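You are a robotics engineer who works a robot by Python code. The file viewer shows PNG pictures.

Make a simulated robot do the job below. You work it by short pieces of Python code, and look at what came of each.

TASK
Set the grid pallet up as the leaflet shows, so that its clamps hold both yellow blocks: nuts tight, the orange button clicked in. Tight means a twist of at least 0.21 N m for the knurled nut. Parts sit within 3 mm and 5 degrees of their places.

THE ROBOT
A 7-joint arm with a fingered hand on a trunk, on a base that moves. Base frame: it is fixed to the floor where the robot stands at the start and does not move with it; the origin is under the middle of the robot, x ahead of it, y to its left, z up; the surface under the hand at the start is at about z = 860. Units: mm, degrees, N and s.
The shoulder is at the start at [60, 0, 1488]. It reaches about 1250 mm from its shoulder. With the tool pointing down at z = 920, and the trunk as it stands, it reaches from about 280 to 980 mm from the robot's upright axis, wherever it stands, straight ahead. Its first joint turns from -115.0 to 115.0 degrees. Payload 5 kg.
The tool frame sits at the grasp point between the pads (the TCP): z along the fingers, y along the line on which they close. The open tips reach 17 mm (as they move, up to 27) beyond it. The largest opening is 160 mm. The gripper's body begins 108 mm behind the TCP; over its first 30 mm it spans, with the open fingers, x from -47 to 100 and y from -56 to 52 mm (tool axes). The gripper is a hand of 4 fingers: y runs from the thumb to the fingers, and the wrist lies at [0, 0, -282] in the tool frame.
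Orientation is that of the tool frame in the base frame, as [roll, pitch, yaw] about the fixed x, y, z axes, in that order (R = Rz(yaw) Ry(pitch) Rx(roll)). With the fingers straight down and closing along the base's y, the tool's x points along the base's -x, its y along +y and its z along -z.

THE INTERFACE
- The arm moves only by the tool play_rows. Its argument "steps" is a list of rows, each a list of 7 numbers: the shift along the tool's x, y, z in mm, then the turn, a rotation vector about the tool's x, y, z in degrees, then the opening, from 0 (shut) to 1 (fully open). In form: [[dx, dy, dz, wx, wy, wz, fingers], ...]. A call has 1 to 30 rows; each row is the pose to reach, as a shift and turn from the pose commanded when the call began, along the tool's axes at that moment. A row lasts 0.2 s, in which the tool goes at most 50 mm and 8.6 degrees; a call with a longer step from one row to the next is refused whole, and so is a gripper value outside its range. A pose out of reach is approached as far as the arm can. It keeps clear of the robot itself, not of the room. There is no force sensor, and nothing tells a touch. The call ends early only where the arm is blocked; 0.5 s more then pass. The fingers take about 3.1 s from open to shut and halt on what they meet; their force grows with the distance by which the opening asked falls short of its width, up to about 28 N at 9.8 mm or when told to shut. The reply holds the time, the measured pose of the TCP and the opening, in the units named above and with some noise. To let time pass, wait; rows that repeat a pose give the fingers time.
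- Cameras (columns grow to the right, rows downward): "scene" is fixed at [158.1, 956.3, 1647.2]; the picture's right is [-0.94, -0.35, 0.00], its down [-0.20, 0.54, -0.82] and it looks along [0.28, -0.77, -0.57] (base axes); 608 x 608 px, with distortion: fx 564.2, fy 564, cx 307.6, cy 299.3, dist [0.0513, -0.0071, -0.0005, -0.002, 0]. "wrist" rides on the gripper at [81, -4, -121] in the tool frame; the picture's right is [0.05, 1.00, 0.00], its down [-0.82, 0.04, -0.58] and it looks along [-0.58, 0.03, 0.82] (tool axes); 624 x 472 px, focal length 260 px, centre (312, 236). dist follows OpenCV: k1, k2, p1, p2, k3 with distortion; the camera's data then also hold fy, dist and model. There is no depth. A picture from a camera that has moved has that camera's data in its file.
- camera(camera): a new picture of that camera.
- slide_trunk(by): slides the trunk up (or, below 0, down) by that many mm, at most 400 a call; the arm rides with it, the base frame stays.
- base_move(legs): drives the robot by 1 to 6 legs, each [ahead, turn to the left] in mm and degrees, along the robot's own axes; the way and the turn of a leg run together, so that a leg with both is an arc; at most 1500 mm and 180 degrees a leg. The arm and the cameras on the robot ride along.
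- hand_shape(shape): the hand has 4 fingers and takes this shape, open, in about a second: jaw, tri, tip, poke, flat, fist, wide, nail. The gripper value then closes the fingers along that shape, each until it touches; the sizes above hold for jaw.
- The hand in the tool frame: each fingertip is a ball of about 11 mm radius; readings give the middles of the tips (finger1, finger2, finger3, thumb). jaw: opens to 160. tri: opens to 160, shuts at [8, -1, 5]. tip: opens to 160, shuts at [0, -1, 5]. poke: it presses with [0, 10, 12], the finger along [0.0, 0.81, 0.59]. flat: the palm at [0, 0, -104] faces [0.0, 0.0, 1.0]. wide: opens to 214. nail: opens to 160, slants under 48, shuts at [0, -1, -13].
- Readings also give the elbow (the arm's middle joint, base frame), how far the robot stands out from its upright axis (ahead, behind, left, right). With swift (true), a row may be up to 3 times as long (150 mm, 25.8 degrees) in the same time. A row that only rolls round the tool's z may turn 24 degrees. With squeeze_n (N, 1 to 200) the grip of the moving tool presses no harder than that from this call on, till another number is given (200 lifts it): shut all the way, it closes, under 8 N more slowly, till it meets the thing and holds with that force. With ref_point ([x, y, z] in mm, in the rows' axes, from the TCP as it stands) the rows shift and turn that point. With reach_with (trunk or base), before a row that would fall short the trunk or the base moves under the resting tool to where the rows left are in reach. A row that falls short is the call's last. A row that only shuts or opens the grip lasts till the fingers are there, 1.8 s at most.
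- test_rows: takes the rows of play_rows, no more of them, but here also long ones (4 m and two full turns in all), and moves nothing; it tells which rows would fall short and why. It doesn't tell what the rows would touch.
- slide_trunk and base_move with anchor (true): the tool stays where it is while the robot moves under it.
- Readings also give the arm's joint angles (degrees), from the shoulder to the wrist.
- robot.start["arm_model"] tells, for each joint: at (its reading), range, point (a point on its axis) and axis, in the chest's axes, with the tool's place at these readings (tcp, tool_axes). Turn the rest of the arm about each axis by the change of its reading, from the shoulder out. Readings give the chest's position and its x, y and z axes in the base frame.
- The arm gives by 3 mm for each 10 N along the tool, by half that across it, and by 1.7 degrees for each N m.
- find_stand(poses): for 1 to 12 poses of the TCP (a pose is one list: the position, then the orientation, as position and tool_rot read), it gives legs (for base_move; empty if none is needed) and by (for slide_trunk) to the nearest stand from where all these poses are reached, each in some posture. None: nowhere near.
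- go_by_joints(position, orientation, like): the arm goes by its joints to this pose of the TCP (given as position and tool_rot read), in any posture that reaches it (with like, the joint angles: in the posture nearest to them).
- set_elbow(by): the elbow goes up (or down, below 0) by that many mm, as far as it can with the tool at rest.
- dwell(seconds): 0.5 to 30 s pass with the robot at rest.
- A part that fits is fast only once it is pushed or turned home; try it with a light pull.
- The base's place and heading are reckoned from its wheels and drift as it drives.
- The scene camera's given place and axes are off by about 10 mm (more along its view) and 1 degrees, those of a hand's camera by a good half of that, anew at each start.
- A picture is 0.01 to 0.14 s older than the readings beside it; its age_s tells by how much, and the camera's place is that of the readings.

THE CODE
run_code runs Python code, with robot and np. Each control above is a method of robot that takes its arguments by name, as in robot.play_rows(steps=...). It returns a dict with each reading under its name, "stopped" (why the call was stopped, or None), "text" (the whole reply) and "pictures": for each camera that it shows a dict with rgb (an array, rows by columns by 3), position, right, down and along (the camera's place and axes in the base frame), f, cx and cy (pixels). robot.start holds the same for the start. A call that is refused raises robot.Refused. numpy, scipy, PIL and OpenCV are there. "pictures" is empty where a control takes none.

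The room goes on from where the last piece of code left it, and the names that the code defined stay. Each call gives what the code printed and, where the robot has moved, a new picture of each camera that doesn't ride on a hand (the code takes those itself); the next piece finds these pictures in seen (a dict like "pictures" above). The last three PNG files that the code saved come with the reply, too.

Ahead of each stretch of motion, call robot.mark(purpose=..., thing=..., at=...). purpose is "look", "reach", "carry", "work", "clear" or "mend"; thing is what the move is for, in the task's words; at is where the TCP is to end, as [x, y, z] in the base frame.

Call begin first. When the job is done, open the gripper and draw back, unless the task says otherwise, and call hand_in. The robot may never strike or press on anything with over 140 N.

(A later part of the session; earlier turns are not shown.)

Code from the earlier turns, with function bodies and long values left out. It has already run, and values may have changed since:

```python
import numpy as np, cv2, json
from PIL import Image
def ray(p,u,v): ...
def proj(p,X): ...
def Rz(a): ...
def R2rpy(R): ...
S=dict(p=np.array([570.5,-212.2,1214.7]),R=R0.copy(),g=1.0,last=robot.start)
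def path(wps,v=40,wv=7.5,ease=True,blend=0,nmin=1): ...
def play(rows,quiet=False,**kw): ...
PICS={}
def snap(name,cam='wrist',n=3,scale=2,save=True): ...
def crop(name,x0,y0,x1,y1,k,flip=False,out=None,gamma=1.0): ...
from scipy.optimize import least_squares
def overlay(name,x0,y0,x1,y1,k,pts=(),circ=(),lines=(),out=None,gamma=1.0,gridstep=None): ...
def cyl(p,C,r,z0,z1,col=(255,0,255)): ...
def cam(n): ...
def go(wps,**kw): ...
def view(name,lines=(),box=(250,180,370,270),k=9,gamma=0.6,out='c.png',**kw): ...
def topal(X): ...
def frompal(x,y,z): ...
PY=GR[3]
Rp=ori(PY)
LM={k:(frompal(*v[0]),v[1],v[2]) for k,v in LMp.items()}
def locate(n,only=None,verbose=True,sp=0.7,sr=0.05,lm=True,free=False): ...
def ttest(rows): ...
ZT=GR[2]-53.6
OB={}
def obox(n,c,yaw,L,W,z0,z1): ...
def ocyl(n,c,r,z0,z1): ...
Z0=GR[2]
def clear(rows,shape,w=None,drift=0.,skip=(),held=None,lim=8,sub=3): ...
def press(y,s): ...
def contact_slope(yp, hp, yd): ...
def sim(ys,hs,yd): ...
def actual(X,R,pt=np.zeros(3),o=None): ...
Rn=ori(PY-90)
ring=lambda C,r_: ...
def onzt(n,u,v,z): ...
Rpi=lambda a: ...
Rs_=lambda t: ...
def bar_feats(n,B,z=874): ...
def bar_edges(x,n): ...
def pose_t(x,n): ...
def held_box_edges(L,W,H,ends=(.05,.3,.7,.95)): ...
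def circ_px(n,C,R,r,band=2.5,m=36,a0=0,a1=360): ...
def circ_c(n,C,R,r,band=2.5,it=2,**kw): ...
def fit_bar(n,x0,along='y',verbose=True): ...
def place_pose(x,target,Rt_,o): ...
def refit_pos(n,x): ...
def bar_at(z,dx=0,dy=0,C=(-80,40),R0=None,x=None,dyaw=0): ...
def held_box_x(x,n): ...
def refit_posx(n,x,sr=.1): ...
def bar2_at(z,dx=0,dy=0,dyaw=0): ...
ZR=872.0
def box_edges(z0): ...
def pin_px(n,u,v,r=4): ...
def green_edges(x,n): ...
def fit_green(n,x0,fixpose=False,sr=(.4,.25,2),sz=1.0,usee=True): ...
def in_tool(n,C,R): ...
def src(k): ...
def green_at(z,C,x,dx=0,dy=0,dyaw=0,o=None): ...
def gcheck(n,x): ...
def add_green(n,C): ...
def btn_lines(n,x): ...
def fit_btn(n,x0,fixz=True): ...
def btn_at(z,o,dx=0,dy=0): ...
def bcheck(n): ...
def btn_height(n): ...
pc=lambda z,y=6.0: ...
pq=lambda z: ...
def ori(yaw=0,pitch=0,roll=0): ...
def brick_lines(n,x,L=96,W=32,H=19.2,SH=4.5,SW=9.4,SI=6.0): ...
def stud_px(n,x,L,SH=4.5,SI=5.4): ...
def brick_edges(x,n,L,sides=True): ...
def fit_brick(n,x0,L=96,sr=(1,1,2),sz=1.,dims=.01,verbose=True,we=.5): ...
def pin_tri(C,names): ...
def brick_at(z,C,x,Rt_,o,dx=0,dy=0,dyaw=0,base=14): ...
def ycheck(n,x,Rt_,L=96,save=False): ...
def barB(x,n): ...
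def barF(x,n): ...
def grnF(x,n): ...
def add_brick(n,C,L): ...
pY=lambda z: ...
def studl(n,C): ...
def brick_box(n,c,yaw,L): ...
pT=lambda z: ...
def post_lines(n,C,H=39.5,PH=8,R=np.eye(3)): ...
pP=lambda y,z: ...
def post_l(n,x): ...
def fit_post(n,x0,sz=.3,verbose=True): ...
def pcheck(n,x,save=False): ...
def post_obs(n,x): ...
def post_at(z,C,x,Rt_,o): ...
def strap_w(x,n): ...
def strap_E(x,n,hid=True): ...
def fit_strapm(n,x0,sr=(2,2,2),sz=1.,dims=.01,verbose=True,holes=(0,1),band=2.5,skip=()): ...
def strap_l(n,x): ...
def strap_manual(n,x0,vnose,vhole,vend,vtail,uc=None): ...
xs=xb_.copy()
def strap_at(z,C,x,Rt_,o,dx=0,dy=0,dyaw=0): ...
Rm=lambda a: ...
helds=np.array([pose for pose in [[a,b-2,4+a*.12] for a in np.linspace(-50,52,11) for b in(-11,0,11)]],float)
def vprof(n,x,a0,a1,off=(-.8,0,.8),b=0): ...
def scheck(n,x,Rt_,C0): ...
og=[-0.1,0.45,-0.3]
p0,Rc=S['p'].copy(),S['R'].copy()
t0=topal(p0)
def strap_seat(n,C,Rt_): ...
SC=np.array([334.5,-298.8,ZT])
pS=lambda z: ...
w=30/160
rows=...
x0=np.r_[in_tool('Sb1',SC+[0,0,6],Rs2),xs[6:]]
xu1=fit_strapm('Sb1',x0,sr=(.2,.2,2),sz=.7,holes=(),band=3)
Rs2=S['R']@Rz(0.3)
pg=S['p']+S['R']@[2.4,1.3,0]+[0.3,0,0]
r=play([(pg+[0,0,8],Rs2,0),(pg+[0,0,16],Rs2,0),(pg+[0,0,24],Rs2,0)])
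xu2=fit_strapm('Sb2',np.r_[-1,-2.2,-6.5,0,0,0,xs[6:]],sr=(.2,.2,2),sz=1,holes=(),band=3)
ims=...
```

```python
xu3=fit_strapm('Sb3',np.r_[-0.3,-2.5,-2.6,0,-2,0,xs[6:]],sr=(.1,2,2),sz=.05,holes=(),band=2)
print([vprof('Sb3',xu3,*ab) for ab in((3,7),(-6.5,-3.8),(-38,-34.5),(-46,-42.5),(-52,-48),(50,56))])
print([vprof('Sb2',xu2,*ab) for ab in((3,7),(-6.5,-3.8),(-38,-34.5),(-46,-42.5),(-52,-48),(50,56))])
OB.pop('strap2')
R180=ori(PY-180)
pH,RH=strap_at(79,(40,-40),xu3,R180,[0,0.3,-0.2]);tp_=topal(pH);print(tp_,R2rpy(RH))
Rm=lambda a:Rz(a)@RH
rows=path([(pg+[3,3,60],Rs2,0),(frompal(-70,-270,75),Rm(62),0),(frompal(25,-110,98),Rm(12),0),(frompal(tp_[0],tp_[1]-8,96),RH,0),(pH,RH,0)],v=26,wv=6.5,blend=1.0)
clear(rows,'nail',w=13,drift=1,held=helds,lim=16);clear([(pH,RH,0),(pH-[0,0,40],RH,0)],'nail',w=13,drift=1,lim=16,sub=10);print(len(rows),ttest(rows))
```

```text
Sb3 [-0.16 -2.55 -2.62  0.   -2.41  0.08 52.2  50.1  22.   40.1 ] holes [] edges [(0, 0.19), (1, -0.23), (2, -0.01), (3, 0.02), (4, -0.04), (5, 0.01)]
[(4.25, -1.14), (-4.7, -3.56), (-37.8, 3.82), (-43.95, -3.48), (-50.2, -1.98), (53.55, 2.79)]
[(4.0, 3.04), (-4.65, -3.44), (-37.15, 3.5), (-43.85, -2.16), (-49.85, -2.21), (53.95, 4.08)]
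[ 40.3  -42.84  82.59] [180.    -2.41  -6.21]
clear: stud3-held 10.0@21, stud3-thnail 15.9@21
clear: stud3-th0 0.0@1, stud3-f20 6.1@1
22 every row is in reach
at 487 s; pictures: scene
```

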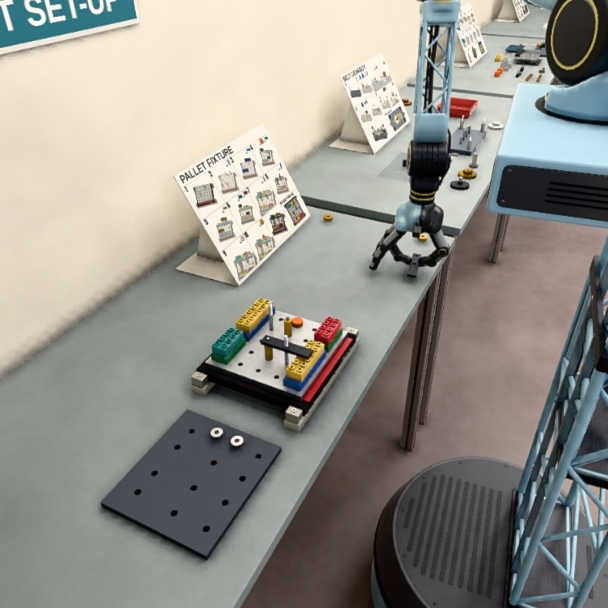

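```python
r=play(rows);print(r['fingertips'])
def scheck(n,x,save=False):
    snap(n,save=save);o=locate(n);x_=fit_strapm(n,x,sr=(.01,.01,2),sz=.01,band=1.8,holes=(),skip=(5,));x_[0]=x[0]
    C,R=pose_t(x_,n);print('middle hole',topal(C+R@[0,0,6]).round(2),'end hole',topal(C+R@[-40.1,0,6]).round(2),[vprof(n,x_,*ab)[0] for ab in((3,7),(-6.5,-3.8),(-46,-42.5),(-52,-48),(50,56))],S['last']['opening']);return x_,o
xu4,o=scheck('Sb4',xu3,save=True)
view('Sb4',strap_l('Sb4',xu4)+cyl(cam('Sb4'),frompal(40,-40,0),4,Z0,Z0+68.5),box=(255,130,365,320),k=7,gamma=.5)
```

```text
t 492.0 pos [554.0, 107.8, 995.0] rot [-180.0, -2.4, -6.2] open 12.9 q [29.5, 72.9, 47.0, 122.6, 78.1, -45.2, 8.4]  
   cmd [553.33 108.45 996.31] err [ 0.67 -0.65 -1.31] rot err [0.   0.01 0.01]
[[30.0, 95.2, 4.8], [0.3, 15.8, -11.5], [-29.6, 95.0, 5.0], [-0.6, -21.4, -14.5]]
Sb4 holes 5 ['w0', 'w1'] tool [553.99 107.73 995.02] off [ 0.67 -0.71 -1.29] rot off [0.07 0.04 0.16]
Sb4 [-2.   -2.45 -2.62  0.   -2.41 -0.03 52.2  50.1  22.   40.1 ] holes [] edges [(0, -0.23), (1, 0.34), (2, 0.03), (3, -0.1), (4, 0.02)]
middle hole [ 40.76 -41.02  77.91] end hole [  0.66 -41.22  77.94] [5.15, -5.45, -43.5, -51.2, 53.5] 12.9
at 492 s; pictures: scene, Sb4.png, c.png
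```

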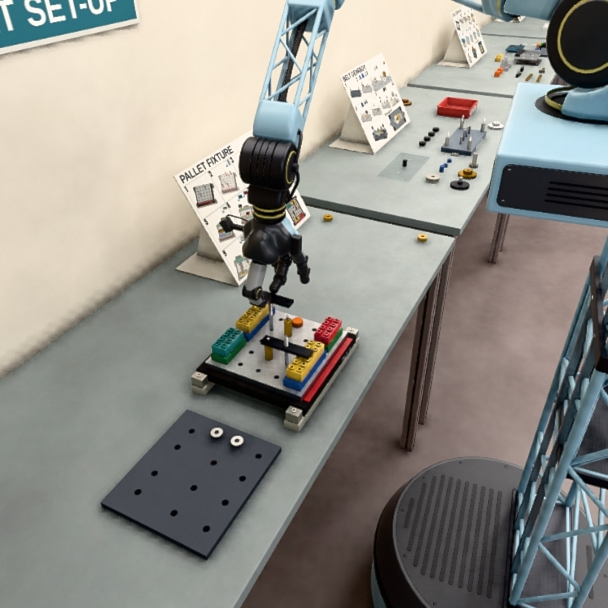

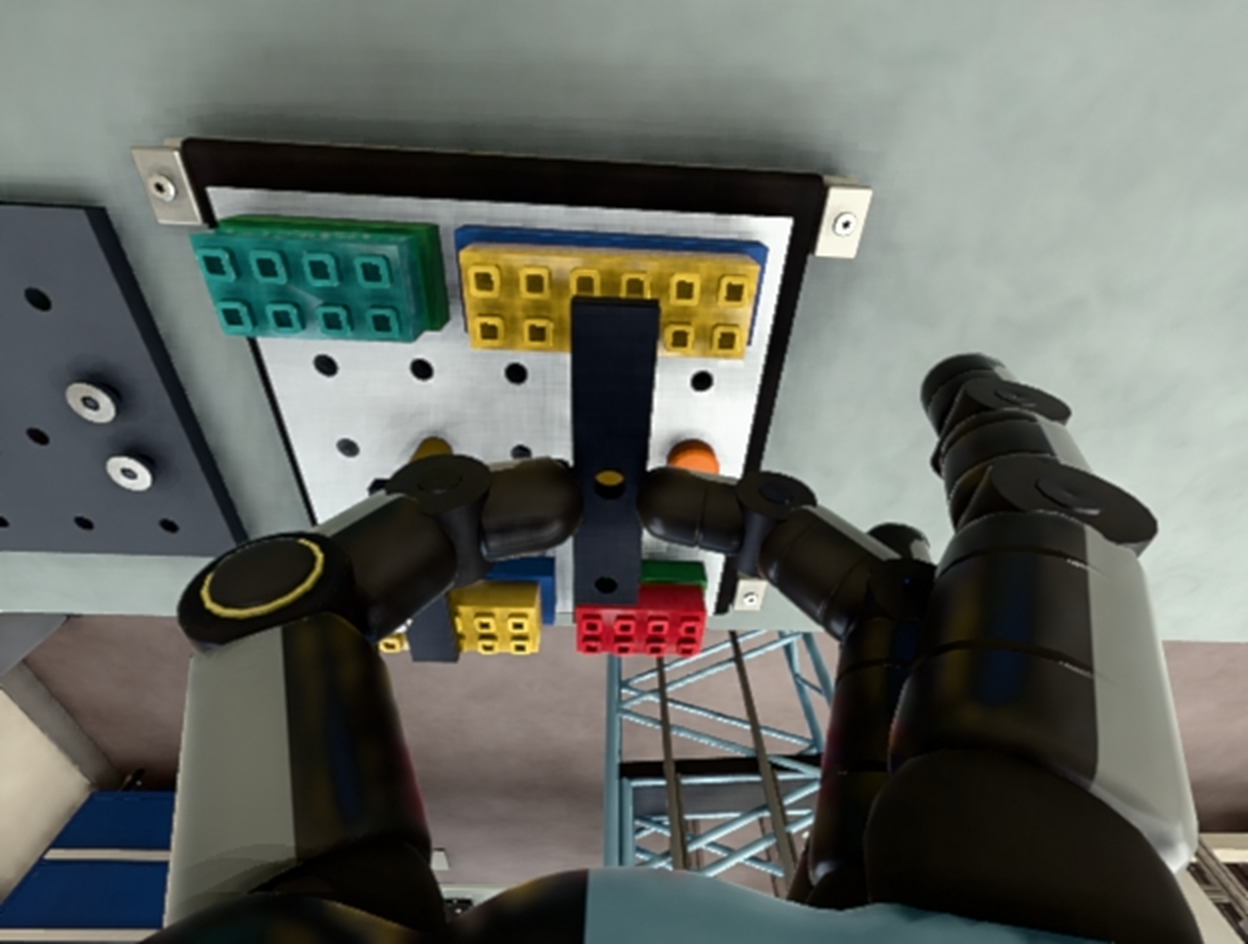

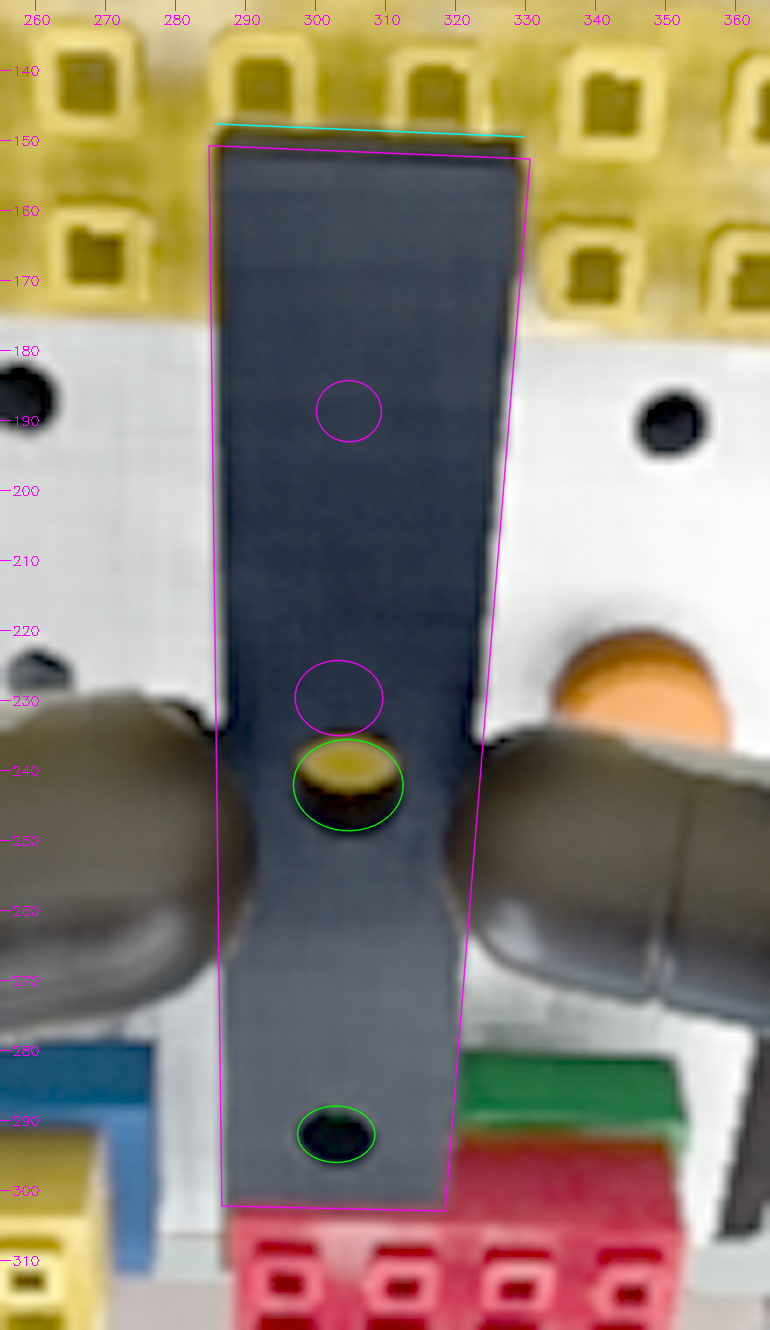

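```python
xu=(xu3+xu4)/2
og=[0.3,-0.2,-0.7]
go([strap_at(71.8,(40,-40),xu,R180,og)+(0,)],v=3.5)
xu5,o=scheck('Sb5',xu)
```

```text
t 493.3 pos [553.2, 109.9, 988.7] rot [-179.8, -2.2, -6.2] open 12.9 q [29.2, 73.6, 46.6, 122.2, 77.6, -45.0, 8.8]  
   cmd [553.03 108.99 989.61] err [ 0.17  0.91 -0.91] rot err [0.22 0.18 0.08]
Sb5 holes 5 ['w0', 'w1'] tool [553.51 109.51 989.01] off [ 0.48  0.52 -0.6 ] rot off [ 0.22  0.17 -0.03]
Sb5 [-0.28 -2.42 -2.62  0.   -2.41 -0.18 52.2  50.1  22.   40.1 ] holes [] edges [(0, -0.22), (1, 0.28), (2, -0.07), (3, 0.04), (4, 0.02)]
middle hole [ 40.09 -39.33  71.91] end hole [ -0.01 -39.45  72.04] [3.2, -5.45, -44.4, -49.7, 53.5] 12.9
at 493 s; pictures: scene
```

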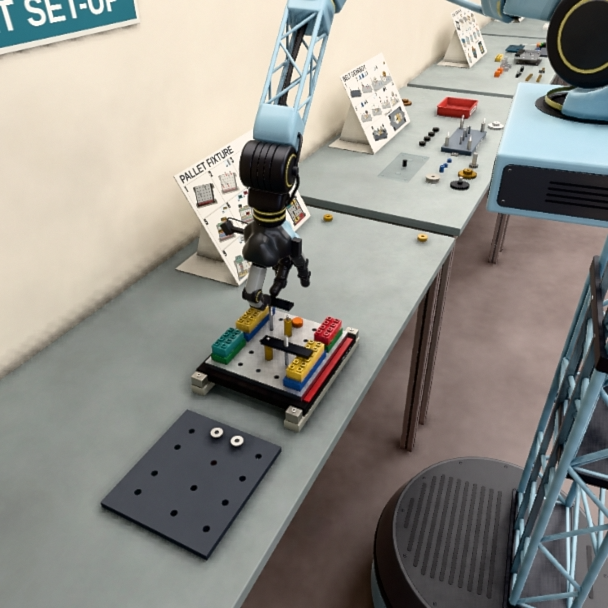

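```python
og=[0.4,0.3,-0.6]
play([strap_at(z,(40,-40),xu,R180,og)+(0,) for z in(70.5,68.9,67.2,65.5,64)])
xu6,o=scheck('Sb6',xu)
view('Sb6',strap_l('Sb6',xu)+cyl(cam('Sb6'),frompal(40,-40,0),4,Z0,Z0+68.5),box=(255,130,365,320),k=6,gamma=.5)
```

```text
t 494.6 pos [553.5, 108.3, 981.6] rot [-179.8, -2.2, -6.2] open 12.9 q [29.1, 74.2, 46.0, 121.8, 76.8, -44.8, 9.2]  
   cmd [552.93 108.49 981.71] err [ 0.57 -0.19 -0.11] rot err [0.22 0.18 0.08]
Sb6 holes 5 ['w0', 'w1'] tool [553.1  108.1  981.33] off [ 0.17 -0.39 -0.38] rot off [ 0.26  0.25 -0.1 ]
Sb6 [-0.41 -2.45 -2.62  0.   -2.41 -0.13 52.2  50.1  22.   40.1 ] holes [] edges [(0, -0.25), (1, 0.3), (2, -0.04), (3, 0.04), (4, -0.04)]
middle hole [ 39.84 -40.75  64.23] end hole [ -0.26 -40.79  64.43] [4.25, -5.45, -44.4, -51.7, 53.95] 12.9
at 495 s; pictures: scene, c.png
```

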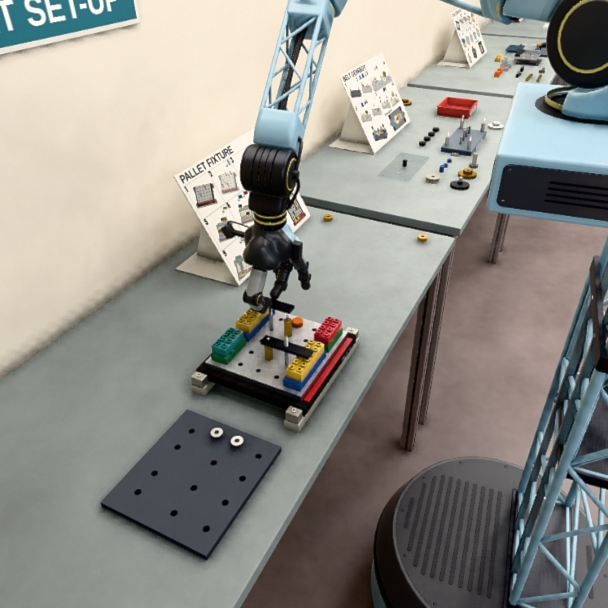

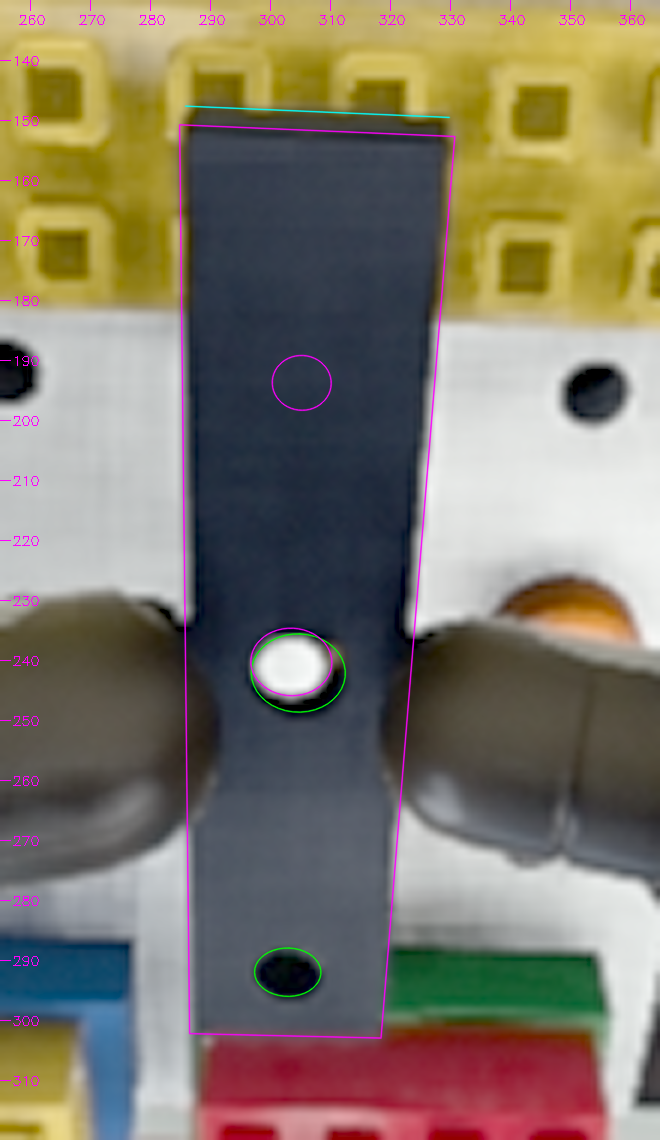

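```python
og=[0.25,-0.1,-0.5]
play([strap_at(z,(40,-40),xu,R180,og)+(0,) for z in(61,57,53.5,51,49,47,45,43.5)])
xu7,o=scheck('Sb7',xu)
view('Sb7',strap_l('Sb7',xu)+cyl(cam('Sb7'),frompal(0,-40,0),3,Z0+39,Z0+49.5),box=(255,130,365,320),k=6,gamma=.5)
```

```text
t 496.6 pos [554.1, 109.0, 959.2] rot [-179.8, -2.2, -6.2] open 12.9 q [28.3, 76.2, 44.6, 120.4, 74.8, -44.3, 10.1]  
   cmd [553.08 108.89 961.11] err [ 1.02  0.11 -1.91] rot err [0.22 0.18 0.08]
Sb7 holes 4 ['w0', 'w1'] tool [553.5  108.59 960.05] off [ 0.42 -0.3  -1.06] rot off [ 0.27  0.14 -0.09]
Sb7 [-0.58 -2.52 -2.62  0.   -2.41 -0.05 52.2  50.1  22.   40.1 ] holes [] edges [(0, -0.23), (1, 0.24), (2, -0.19), (3, 0.21), (4, 0.0)]
middle hole [ 40.18 -40.14  42.95] end hole [  0.08 -40.14  43.07] [4.45, -6.15, -43.5, -50.2, 53.95] 12.9
at 497 s; pictures: scene, c.png
```

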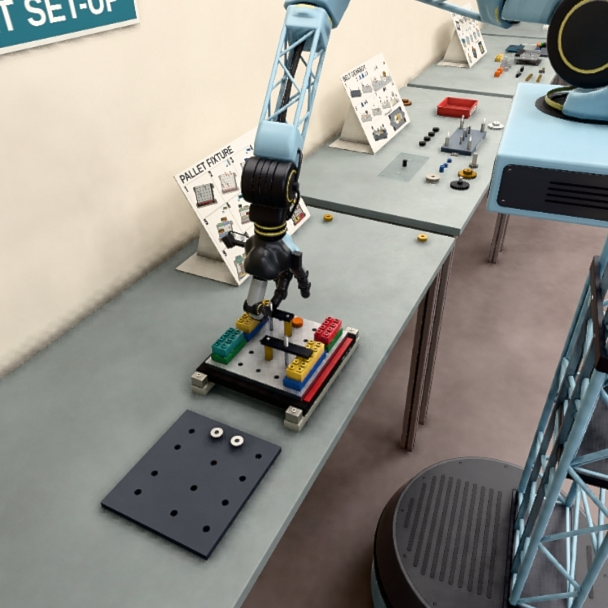

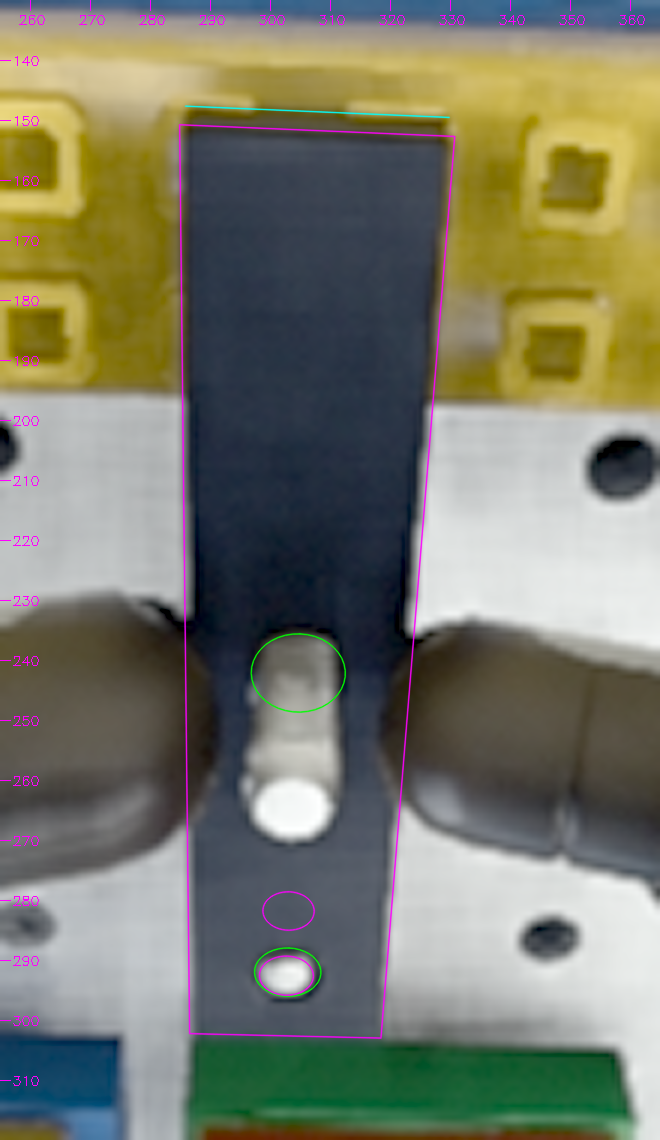

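```python
play([strap_at(z,(40,-40),xu,R180,og)+(0,) for z in(41,38.9)],quiet=True)
p0,Rc=S['p'].copy(),S['R'].copy();t0=topal(p0)
robot.mark(purpose='clear',thing='black strap (back clamp)',at=[float(v) for v in frompal(t0[0],t0[1],95)])
play([(p0,Rc,30/160)])
snap('Sb8',save=False);locate('Sb8')
obox('strapB',frompal(41,-40,0),PY,102.3,22,Z0+39,Z0+45)
overlay('Sb8',250,130,370,320,5,gamma=.5,lines=strap_l('Sb8',strap_seat('Sb8',(40,-40),R180)),out='t2.png')
cands=[]
for n,P in PICS.items():
    if 'dist' in P or 'cp' not in P or 'e' not in P: continue
    p=cam(n);C=LM['w0'][0];d=(C-p['position'])@p['along']
    if d<30: continue
    u,v=proj(p,C)[0]
    if 25<u<600 and 25<v<447 and P['avg'][int(v)-6:int(v)+7,int(u)-8:int(u)+9].mean()>110:
        e_=C-p['position'];cands.append((round(np.degrees(np.arctan2(-e_[2],np.hypot(*e_[:2])))),round(d),n))
cands.sort();print(cands[:25],sorted(cands,key=lambda c:c[1])[:8])
```

```text
t 498.9 pos [552.4, 109.3, 956.8] rot [-179.8, -2.2, -6.2] open 30.0 q [28.2, 76.5, 44.3, 120.3, 74.3, -44.3, 10.4]  
   cmd [553.08 108.89 956.51] err [-0.68  0.41  0.29] rot err [0.22 0.18 0.08]
Sb8 holes 5 ['w0'] tool [552.75 108.35 956.49] off [-0.32 -0.54 -0.02] rot off [ 0.29  0.12 -0.08]
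[(17, 420, 'N8'), (18, 414, 'G6'), (18, 424, 'N7'), (19, 404, 'G5'), (24, 246, 'N3'), (24, 246, 'N4'), (25, 247, 'N5'), (28, 263, 'N2'), (30, 234, 'L2'), (30, 258, 'Pb2'), (33, 182, 'D4b'), (33, 252, 'Sb8'), (34, 255, 'L1'), (34, 256, 'Sb7'), (36, 228, 'Pa3'), (36, 229, 'Pa2'), (36, 273, 'Sb6'), (36, 285, 'Pb1'), (37, 198, 'D4a'), (38, 280, 'Sb5'), (38, 284, 'Sb4'), (42, 257, 'Pa1'), (43, 222, 'H2'), (44, 188, 'O3'), (44, 189, 'O2')] [(33, 182, 'D4b'), (45, 185, 'T2'), (45, 186, 'T3'), (44, 188, 'O3'), (44, 189, 'O2'), (46, 191, 'T4'), (37, 198, 'D4a'), (47, 199, 'J1')]
at 499 s; pictures: scene, t2.png
```

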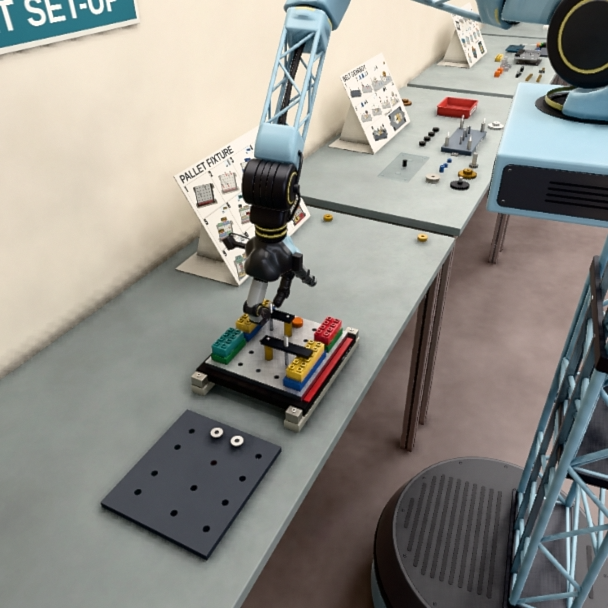

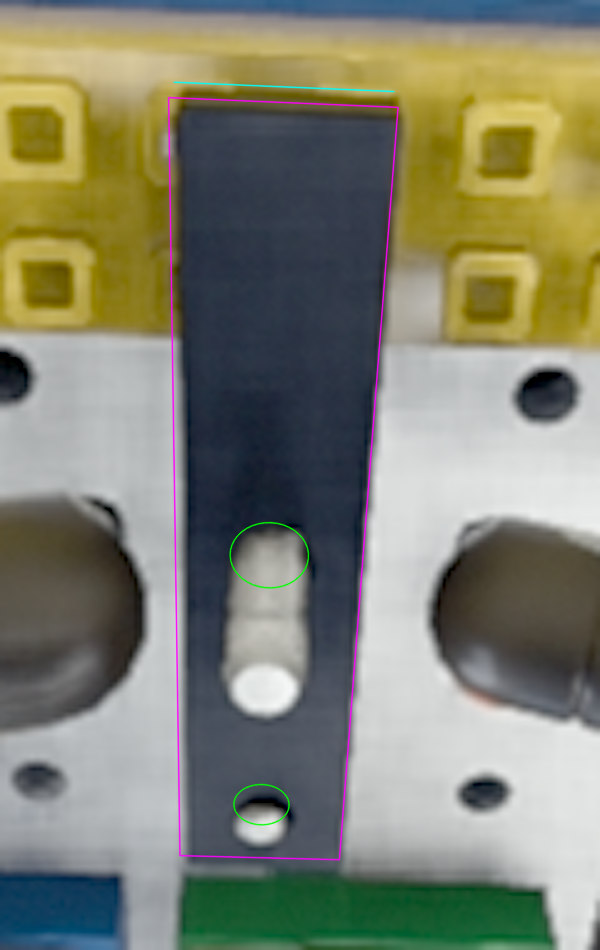

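```python
ims=[]
for n in('N3','L2','D4b','O2','T2','Pa2'):
    C=LM['w0'][0];u,v=proj(cam(n),C-[0,0,3])[0]
    ims.append(overlay(n,int(u)-25,int(v)-20,int(u)+25,int(v)+20,12,lines=cyl(cam(n),C,10.85,882.5,882.5)[:1],gamma=.6,out='t.png'))
Image.fromarray(np.vstack([np.hstack(ims[:3]),np.hstack(ims[3:])])).save('c.png')
print(topal(LM['w0'][0]),topal(LM['w1'][0]))
for n in('O2','T2','Pb5','O1'):
    C=LM['w0'][0]
    print(n,[(round(a[1],2),round(a[2],2),topal(a[3]).round(2).tolist()) for a in(circ_c(n,C,np.eye(3),10.85,band=2),circ_c(n,C,np.eye(3),4.3,band=1.5))])
```

```text
[-40.02 219.86 -31.22] [  2.03 219.91 -31.22]
O2 [(np.float64(10.97), 0.13, [-40.01, 219.72, -31.22]), (np.float64(3.84), 0.08, [-40.03, 219.55, -31.22])]
T2 [(np.float64(10.79), 0.1, [-40.26, 219.48, -31.22]), (np.float64(3.95), 0.06, [-40.18, 219.37, -31.22])]
Pb5 [(np.float64(10.64), 0.07, [-39.94, 219.97, -31.22]), (np.float64(4.09), 0.08, [-40.0, 220.01, -31.22])]
O1 [(np.float64(10.97), 0.14, [-39.96, 219.73, -31.22]), (np.float64(3.73), 0.06, [-39.99, 219.64, -31.22])]
at 499 s; pictures: t.png, c.png
```

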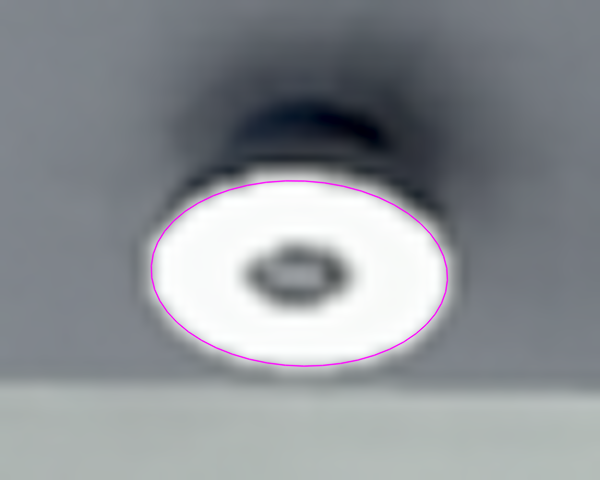

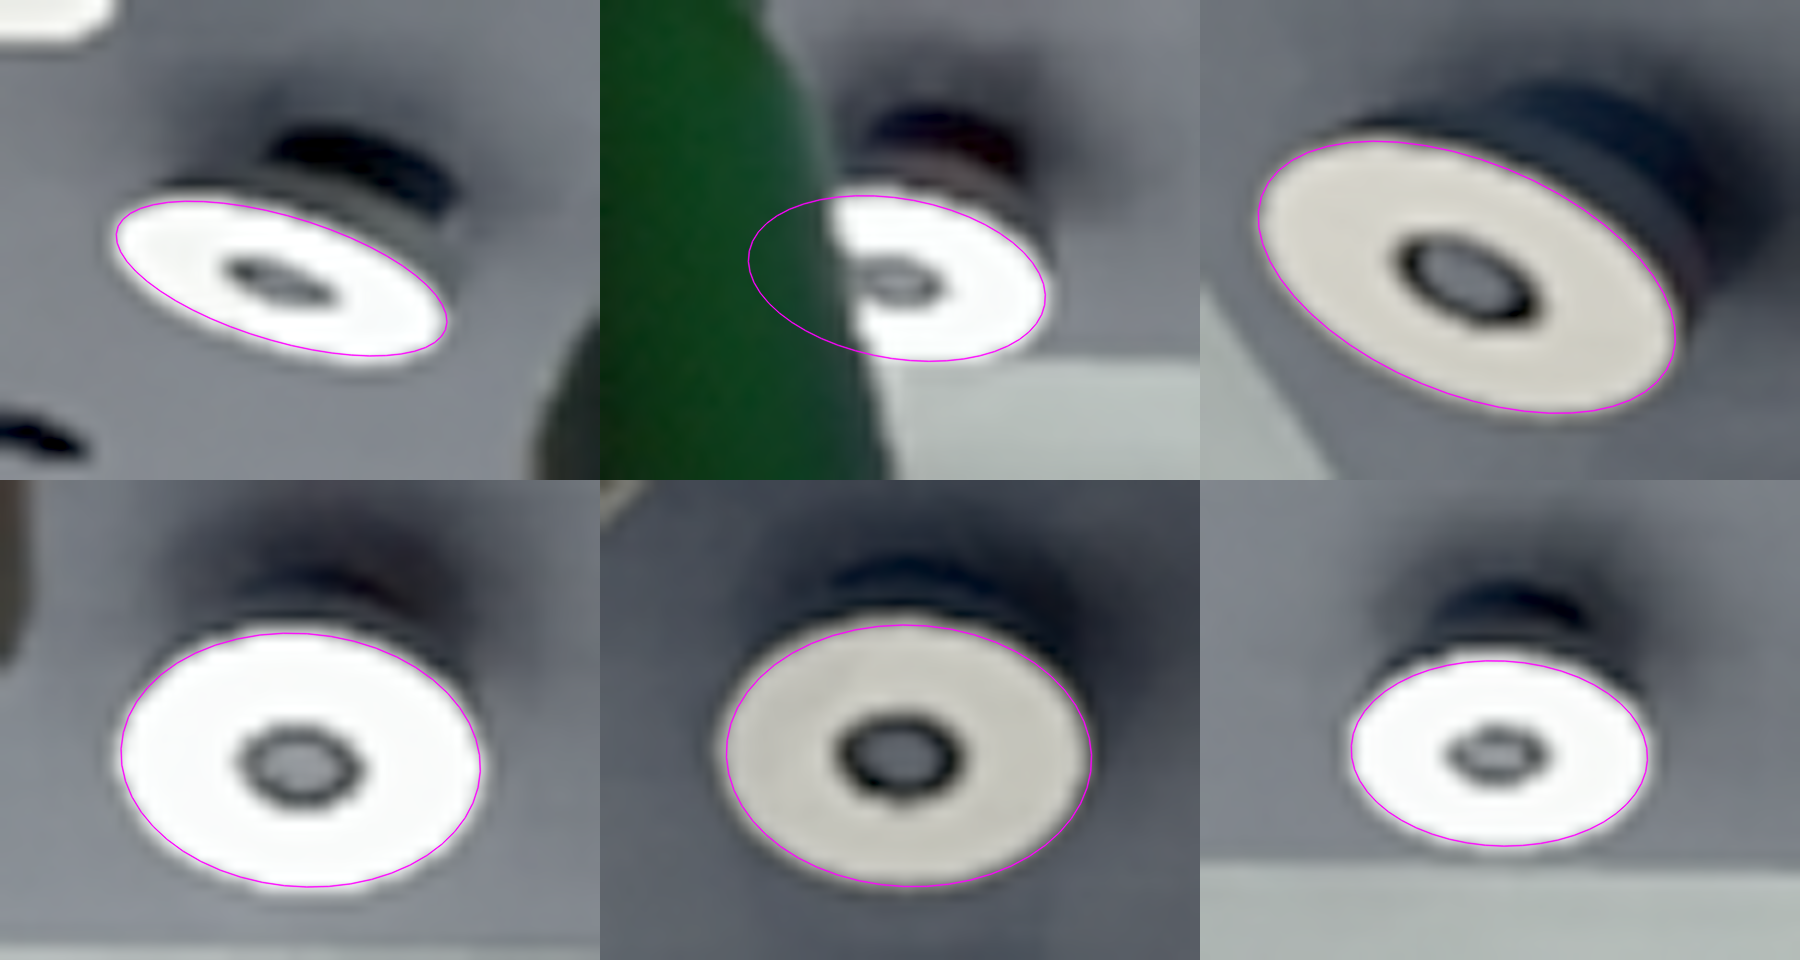

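```python
for k in('w0','w1'): ocyl(k,LM[k][0],10.8,ZR+7,ZR+10.5)
W0=np.r_[LM['w0'][0][:2],ZR];W1=np.r_[LM['w1'][0][:2],ZR]
Rw0=Rz(55)@Rn
pW=lambda z:W0+[0,0,z]-Rw0@[0.1,-2.2,0]
w=30/160
rows=path([(frompal(t0[0],t0[1],78),Rc,w),(frompal(36,-20,98),Rz(8)@R180,w),(frompal(0,110,96),Rz(-4)@Rn,w),(pW(95),Rz(-8)@Rw0,w),(pW(26),Rw0,w)],v=36,wv=8,blend=.6)
clear([(p0,Rc,w)]+rows+[(pW(0.8),Rw0,w)],'nail',lim=14);print(len(rows),ttest(rows))
```

```text
clear: tray-f2nail 0.4@23, tray-thnail 1.3@23, w0-th0 3.9@23, tray-f10 5.3@23, tray-f30 5.3@23, strapB-th0 6.3@0, w0-f20 6.4@23, stud3-th0 9.1@0, strapB-f20 9.3@0, table-f2nail 12.3@23, table-thnail 13.2@23, w1-f20 13.5@23, stud3-f20 13.7@2
22 every row is in reach
at 499 s; pictures: scene
```

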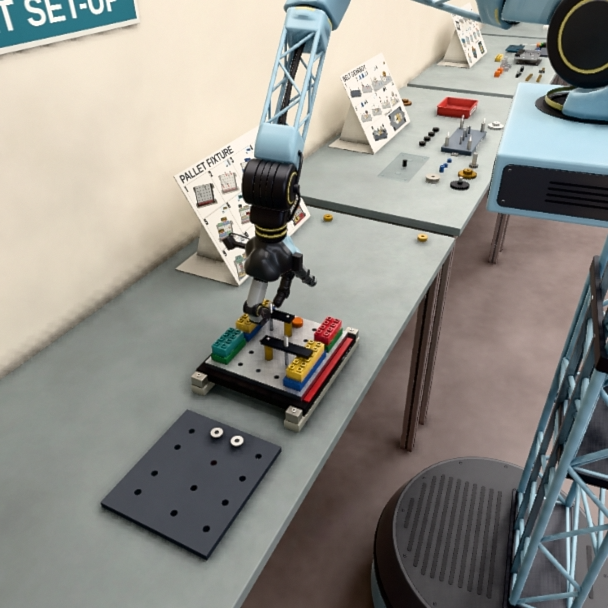

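```python
robot.mark(purpose='reach',thing='washer (front clamp)',at=[float(v) for v in pW(0.8)])
play(rows)
snap('Wa1');o=locate('Wa1');print(S['last']['fingertips'])
print(in_tool('Wa1',LM['w0'][0],Rw0))
uv,rr,rms,C=circ_c('Wa1',LM['w0'][0],np.eye(3),10.8,band=2.5);print(topal(C),rr,rms,in_tool('Wa1',C,Rw0))
```

```text
t 503.9 pos [503.4, 379.3, 897.6] rot [-179.8, 0.0, 138.6] open 30.0 q [-2.6, 84.8, 46.0, 104.0, 83.9, -46.1, -121.8]  
   cmd [503.81 379.96 898.  ] err [-0.41 -0.66 -0.4 ] rot err [-0.15  0.13 -0.11]
Wa1 holes 1 ['w0'] tool [503.08 379.61 896.77] off [-0.74 -0.35 -1.23] rot off [-0.23  0.08  0.01]
[[29.4, 124.8, -14.8], [0.3, 24.8, -11.9], [-30.0, 122.6, -13.0], [0.4, -28.7, -14.6]]
[-0.2  -1.4  14.28 -0.23  0.1   0.01]
[-40.04 219.65 -31.22] 10.834551697831497 0.05821639997070146 [-0.3  -1.58 14.28 -0.23  0.1   0.01]
at 504 s; pictures: scene, Wa1.png
```

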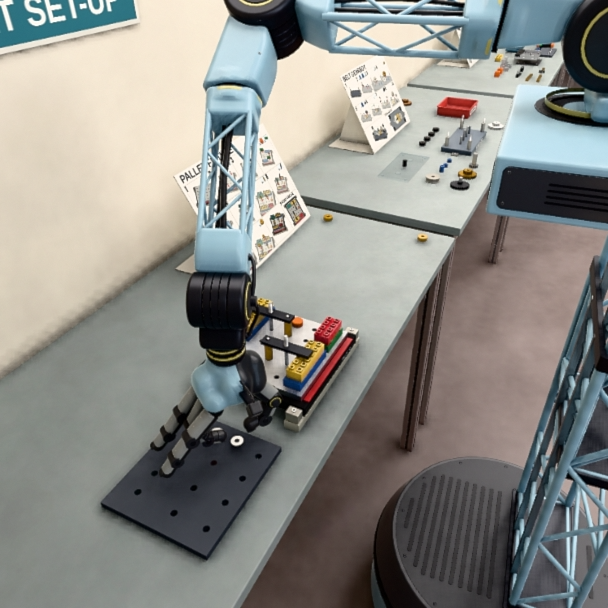

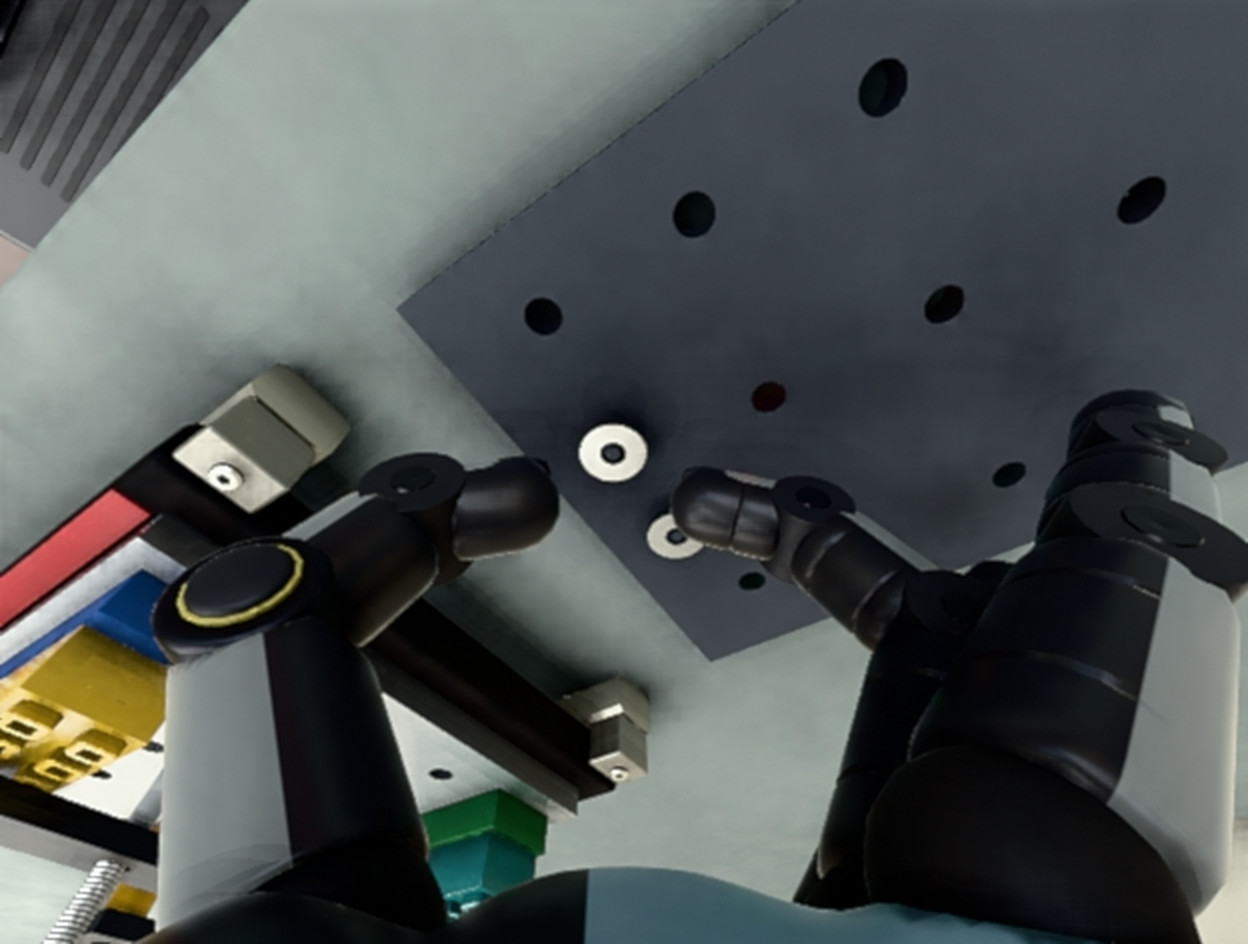

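```python
pg=S['p']+Rw0@[-0.3,0.4,0]+[-0.3,-0.15,0];pg[2]=ZR+0.4
go([(pg+[0,0,6],Rw0,28/160),(pg,Rw0,28/160)],v=8)
snap('Wa2',save=False);print(S['last']['fingertips'])
def fit_disc(n,x0,ro=10.8,ri=4.1,sz=.5,sr=5,arcs=((-50,50),(130,230)),verbose=True,full=False):
    "x: top centre and tilt in the tool frame"
    x0=np.array(x0,float);x=np.r_[x0[:5],0,0];p=cam(n)
    for it in range(3):
        o_,R=pose_t(np.r_[x[:5],0],n)
        Uo=np.vstack([circ_px(n,o_,R,ro+x[5],band=3 if it==0 else 1.5,m=20,a0=a0,a1=a1) for a0,a1 in arcs]);Ui=circ_px(n,o_,R,ri+x[6],band=2 if it==0 else 1.3,m=32) if ri else np.zeros((0,2))
        def rad(U,o_,R):
            out=[]
            for u,v in U:
                q,d=ray(p,u,v);out.append(np.linalg.norm(q+d*((o_-q)@R[:,2])/(d@R[:,2])-o_))
            return np.array(out)
        def f(x_):
            o_,R=pose_t(np.r_[x_[:5],0],n)
            return np.concatenate([(rad(Uo,o_,R)-ro-x_[5])/.1,(rad(Ui,o_,R)-ri-x_[6])/.1,[(x_[2]-x0[2])/sz],(x_[3:5]-x0[3:5])/sr,x_[5:]/.3])
        o=least_squares(f,x,loss='soft_l1');x=o.x
    if verbose: print(n,x.round(2),len(Uo),len(Ui),'rms',round(float(np.sqrt(np.mean(o.fun**2))*.1),2))
    return np.r_[x[:5],0]
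def disc_l(n,x,ro=10.8,ri=4.1,H=3.5):
    o_,R=pose_t(x,n);t=np.linspace(0,6.3,50);return [(proj(cam(n),o_+np.c_[r_*np.cos(t),r_*np.sin(t),0*t+z]@R.T),col) for r_,z,col in((ro,0,(255,0,255)),(ri,0,(0,255,0)),(ro,H,(0,255,255)))]
xw2=fit_disc('Wa2',[0,-2,-10.5,0,0,0],sz=.05,sr=.05,arcs=((0,180),(180,360)))
view('Wa2',disc_l('Wa2',xw2),box=(255,215,355,290),k=11,gamma=.6)
```

```text
t 505.2 pos [504.9, 379.1, 871.6] rot [-179.8, 0.0, 138.6] open 28.4 q [-3.3, 86.8, 44.7, 101.9, 82.7, -45.2, -121.7]  
   cmd [504.   379.91 872.4 ] err [ 0.9  -0.81 -0.8 ] rot err [-0.15  0.13 -0.11]
[[29.4, 124.8, -14.8], [0.1, 23.8, -11.8], [-29.3, 121.7, -12.1], [0.2, -26.8, -14.3]]
Wa2 [  0.63  -2.52 -10.5   -0.01  -0.01  -0.03  -0.1 ] 40 32 rms 0.06
at 505 s; pictures: scene, c.png
```

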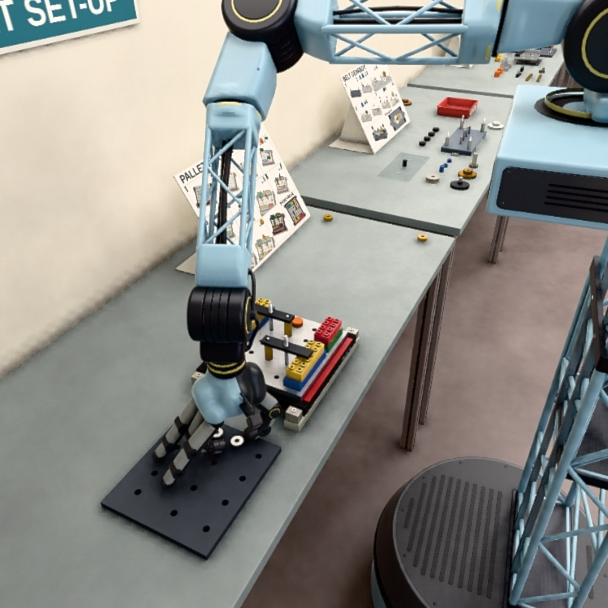

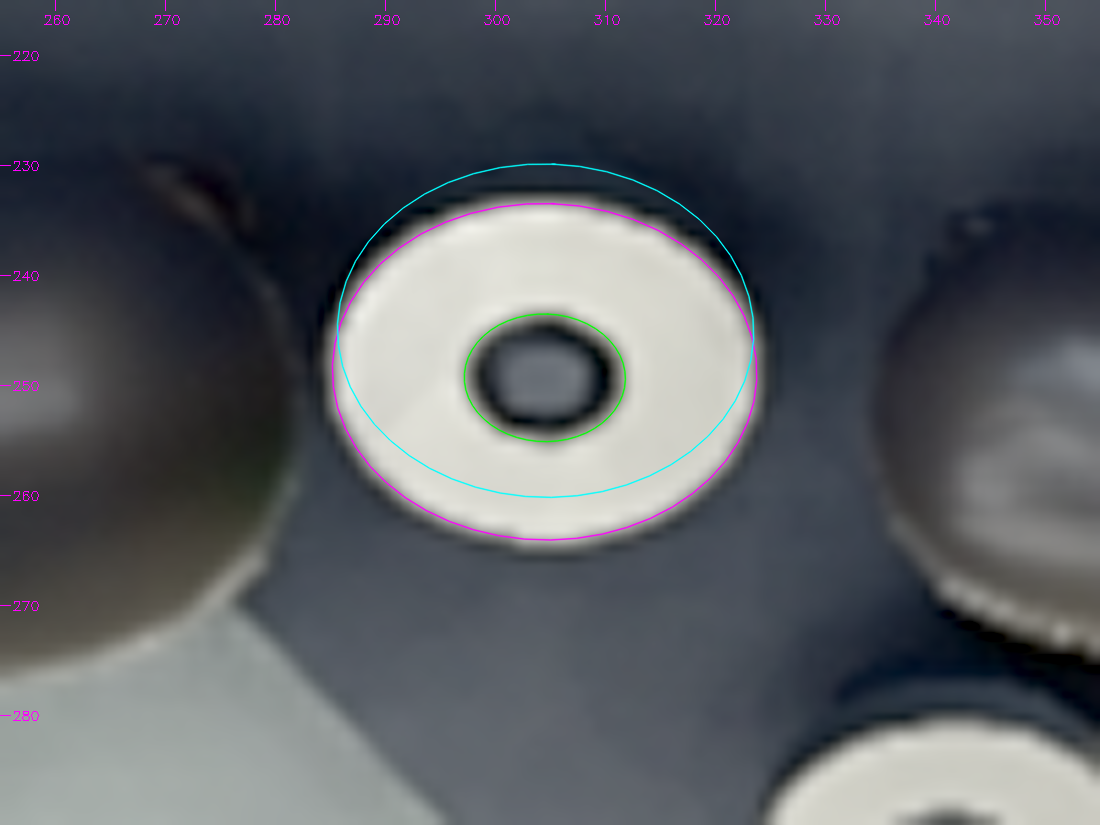

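```python
r=play([(pg,Rw0,0)],squeeze_n=6);print(r['fingertips'])
snap('Wa3',save=False);xw3=fit_disc('Wa3',xw2,sz=.3)
robot.mark(purpose='carry',thing='washer (front clamp)',at=[float(v) for v in frompal(-40,42,39)])
r=play([(pg+[0,0,5],Rw0,0),(pg+[0,0,13],Rw0,0),(pg+[0,0,20],Rw0,0)]);print(r['fingertips'])
snap('Wa4',save=False);xw4=fit_disc('Wa4',xw3,sz=.5)
ims=[overlay(n,265,215,345,290,11,gamma=.6,lines=disc_l(n,x),out='t.png',gridstep=10) for n,x in(('Wa3',xw3),('Wa4',xw4))]
Image.fromarray(np.hstack(ims)).save('c.png')
```

```text
t 506.3 pos [505.0, 379.0, 871.7] rot [-179.8, 0.0, 138.6] open 16.4 q [-3.3, 86.8, 44.7, 101.9, 82.7, -45.1, -121.7]  
   cmd [504.   379.91 872.4 ] err [ 1.   -0.91 -0.7 ] rot err [-0.15  0.13 -0.11]
[[30.3, 121.3, -11.1], [0.2, 16.5, -12.2], [-30.3, 118.0, -8.8], [0.3, -21.3, -14.8]]
Wa3 [  0.69  -2.37 -10.51  -4.05  -0.79   0.04  -0.13] 40 32 rms 0.06
t 507.4 pos [503.0, 380.8, 891.9] rot [-179.8, 0.0, 138.6] open 10.5 q [-3.0, 85.0, 45.5, 103.6, 83.8, -45.7, -121.6]  
   cmd [504.   379.91 892.4 ] err [-1.    0.89 -0.5 ] rot err [-0.15  0.13 -0.11]
[[30.1, 103.9, 0.7], [-0.5, 13.8, -13.0], [-29.5, 103.6, 1.3], [-0.5, -20.4, -13.8]]
Traceback (most recent call last):
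  File "code289", line 5, in <module>
    snap('Wa4',save=False);xw4=fit_disc('Wa4',xw3,sz=.5)
                               ~~~~~~~~^^^^^^^^^^^^^^^^^
  File "code288", line 9, in fit_disc
    Uo=np.vstack([circ_px(n,o_,R,ro+x[5],band=3 if it==0 else 1.5,m=20,a0=a0,a1=a1) for a0,a1 in arcs]);Ui=circ_px(n,o_,R,ri+x[6],band=2 if it==0 else 1.3,m=32) if ri else np.zeros((0,2))
ValueError: all the input array dimensions except for the concatenation axis must match exactly, but along dimension 1, the array at index 0 has size 2 and the array at index 1 has size 0
at 507 s; pictures: scene
```

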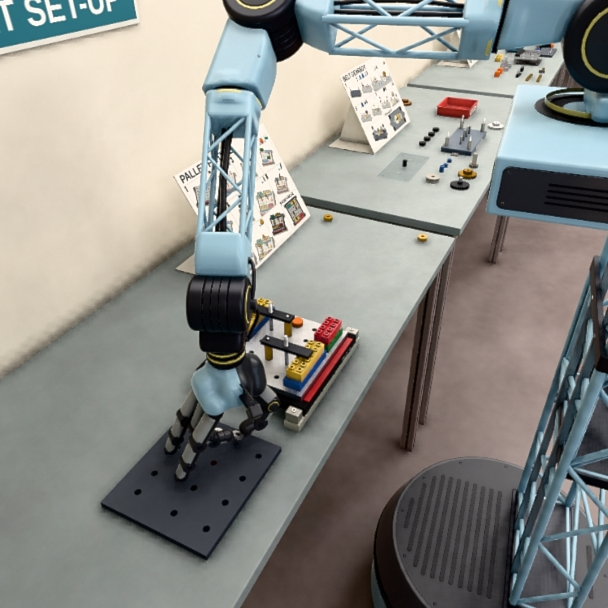

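```python
ims=[overlay(n,255,195,365,300,8,gamma=.6,out='t.png',gridstep=10) for n in('Wa3','Wa4')]
Image.fromarray(np.hstack(ims)).save('c.png')
snap('sWa4','scene',n=5,save=False);crop('sWa4',200,410,270,460,16,out='t.png')
```

```text
at 507 s; pictures: c.png, t.png
```

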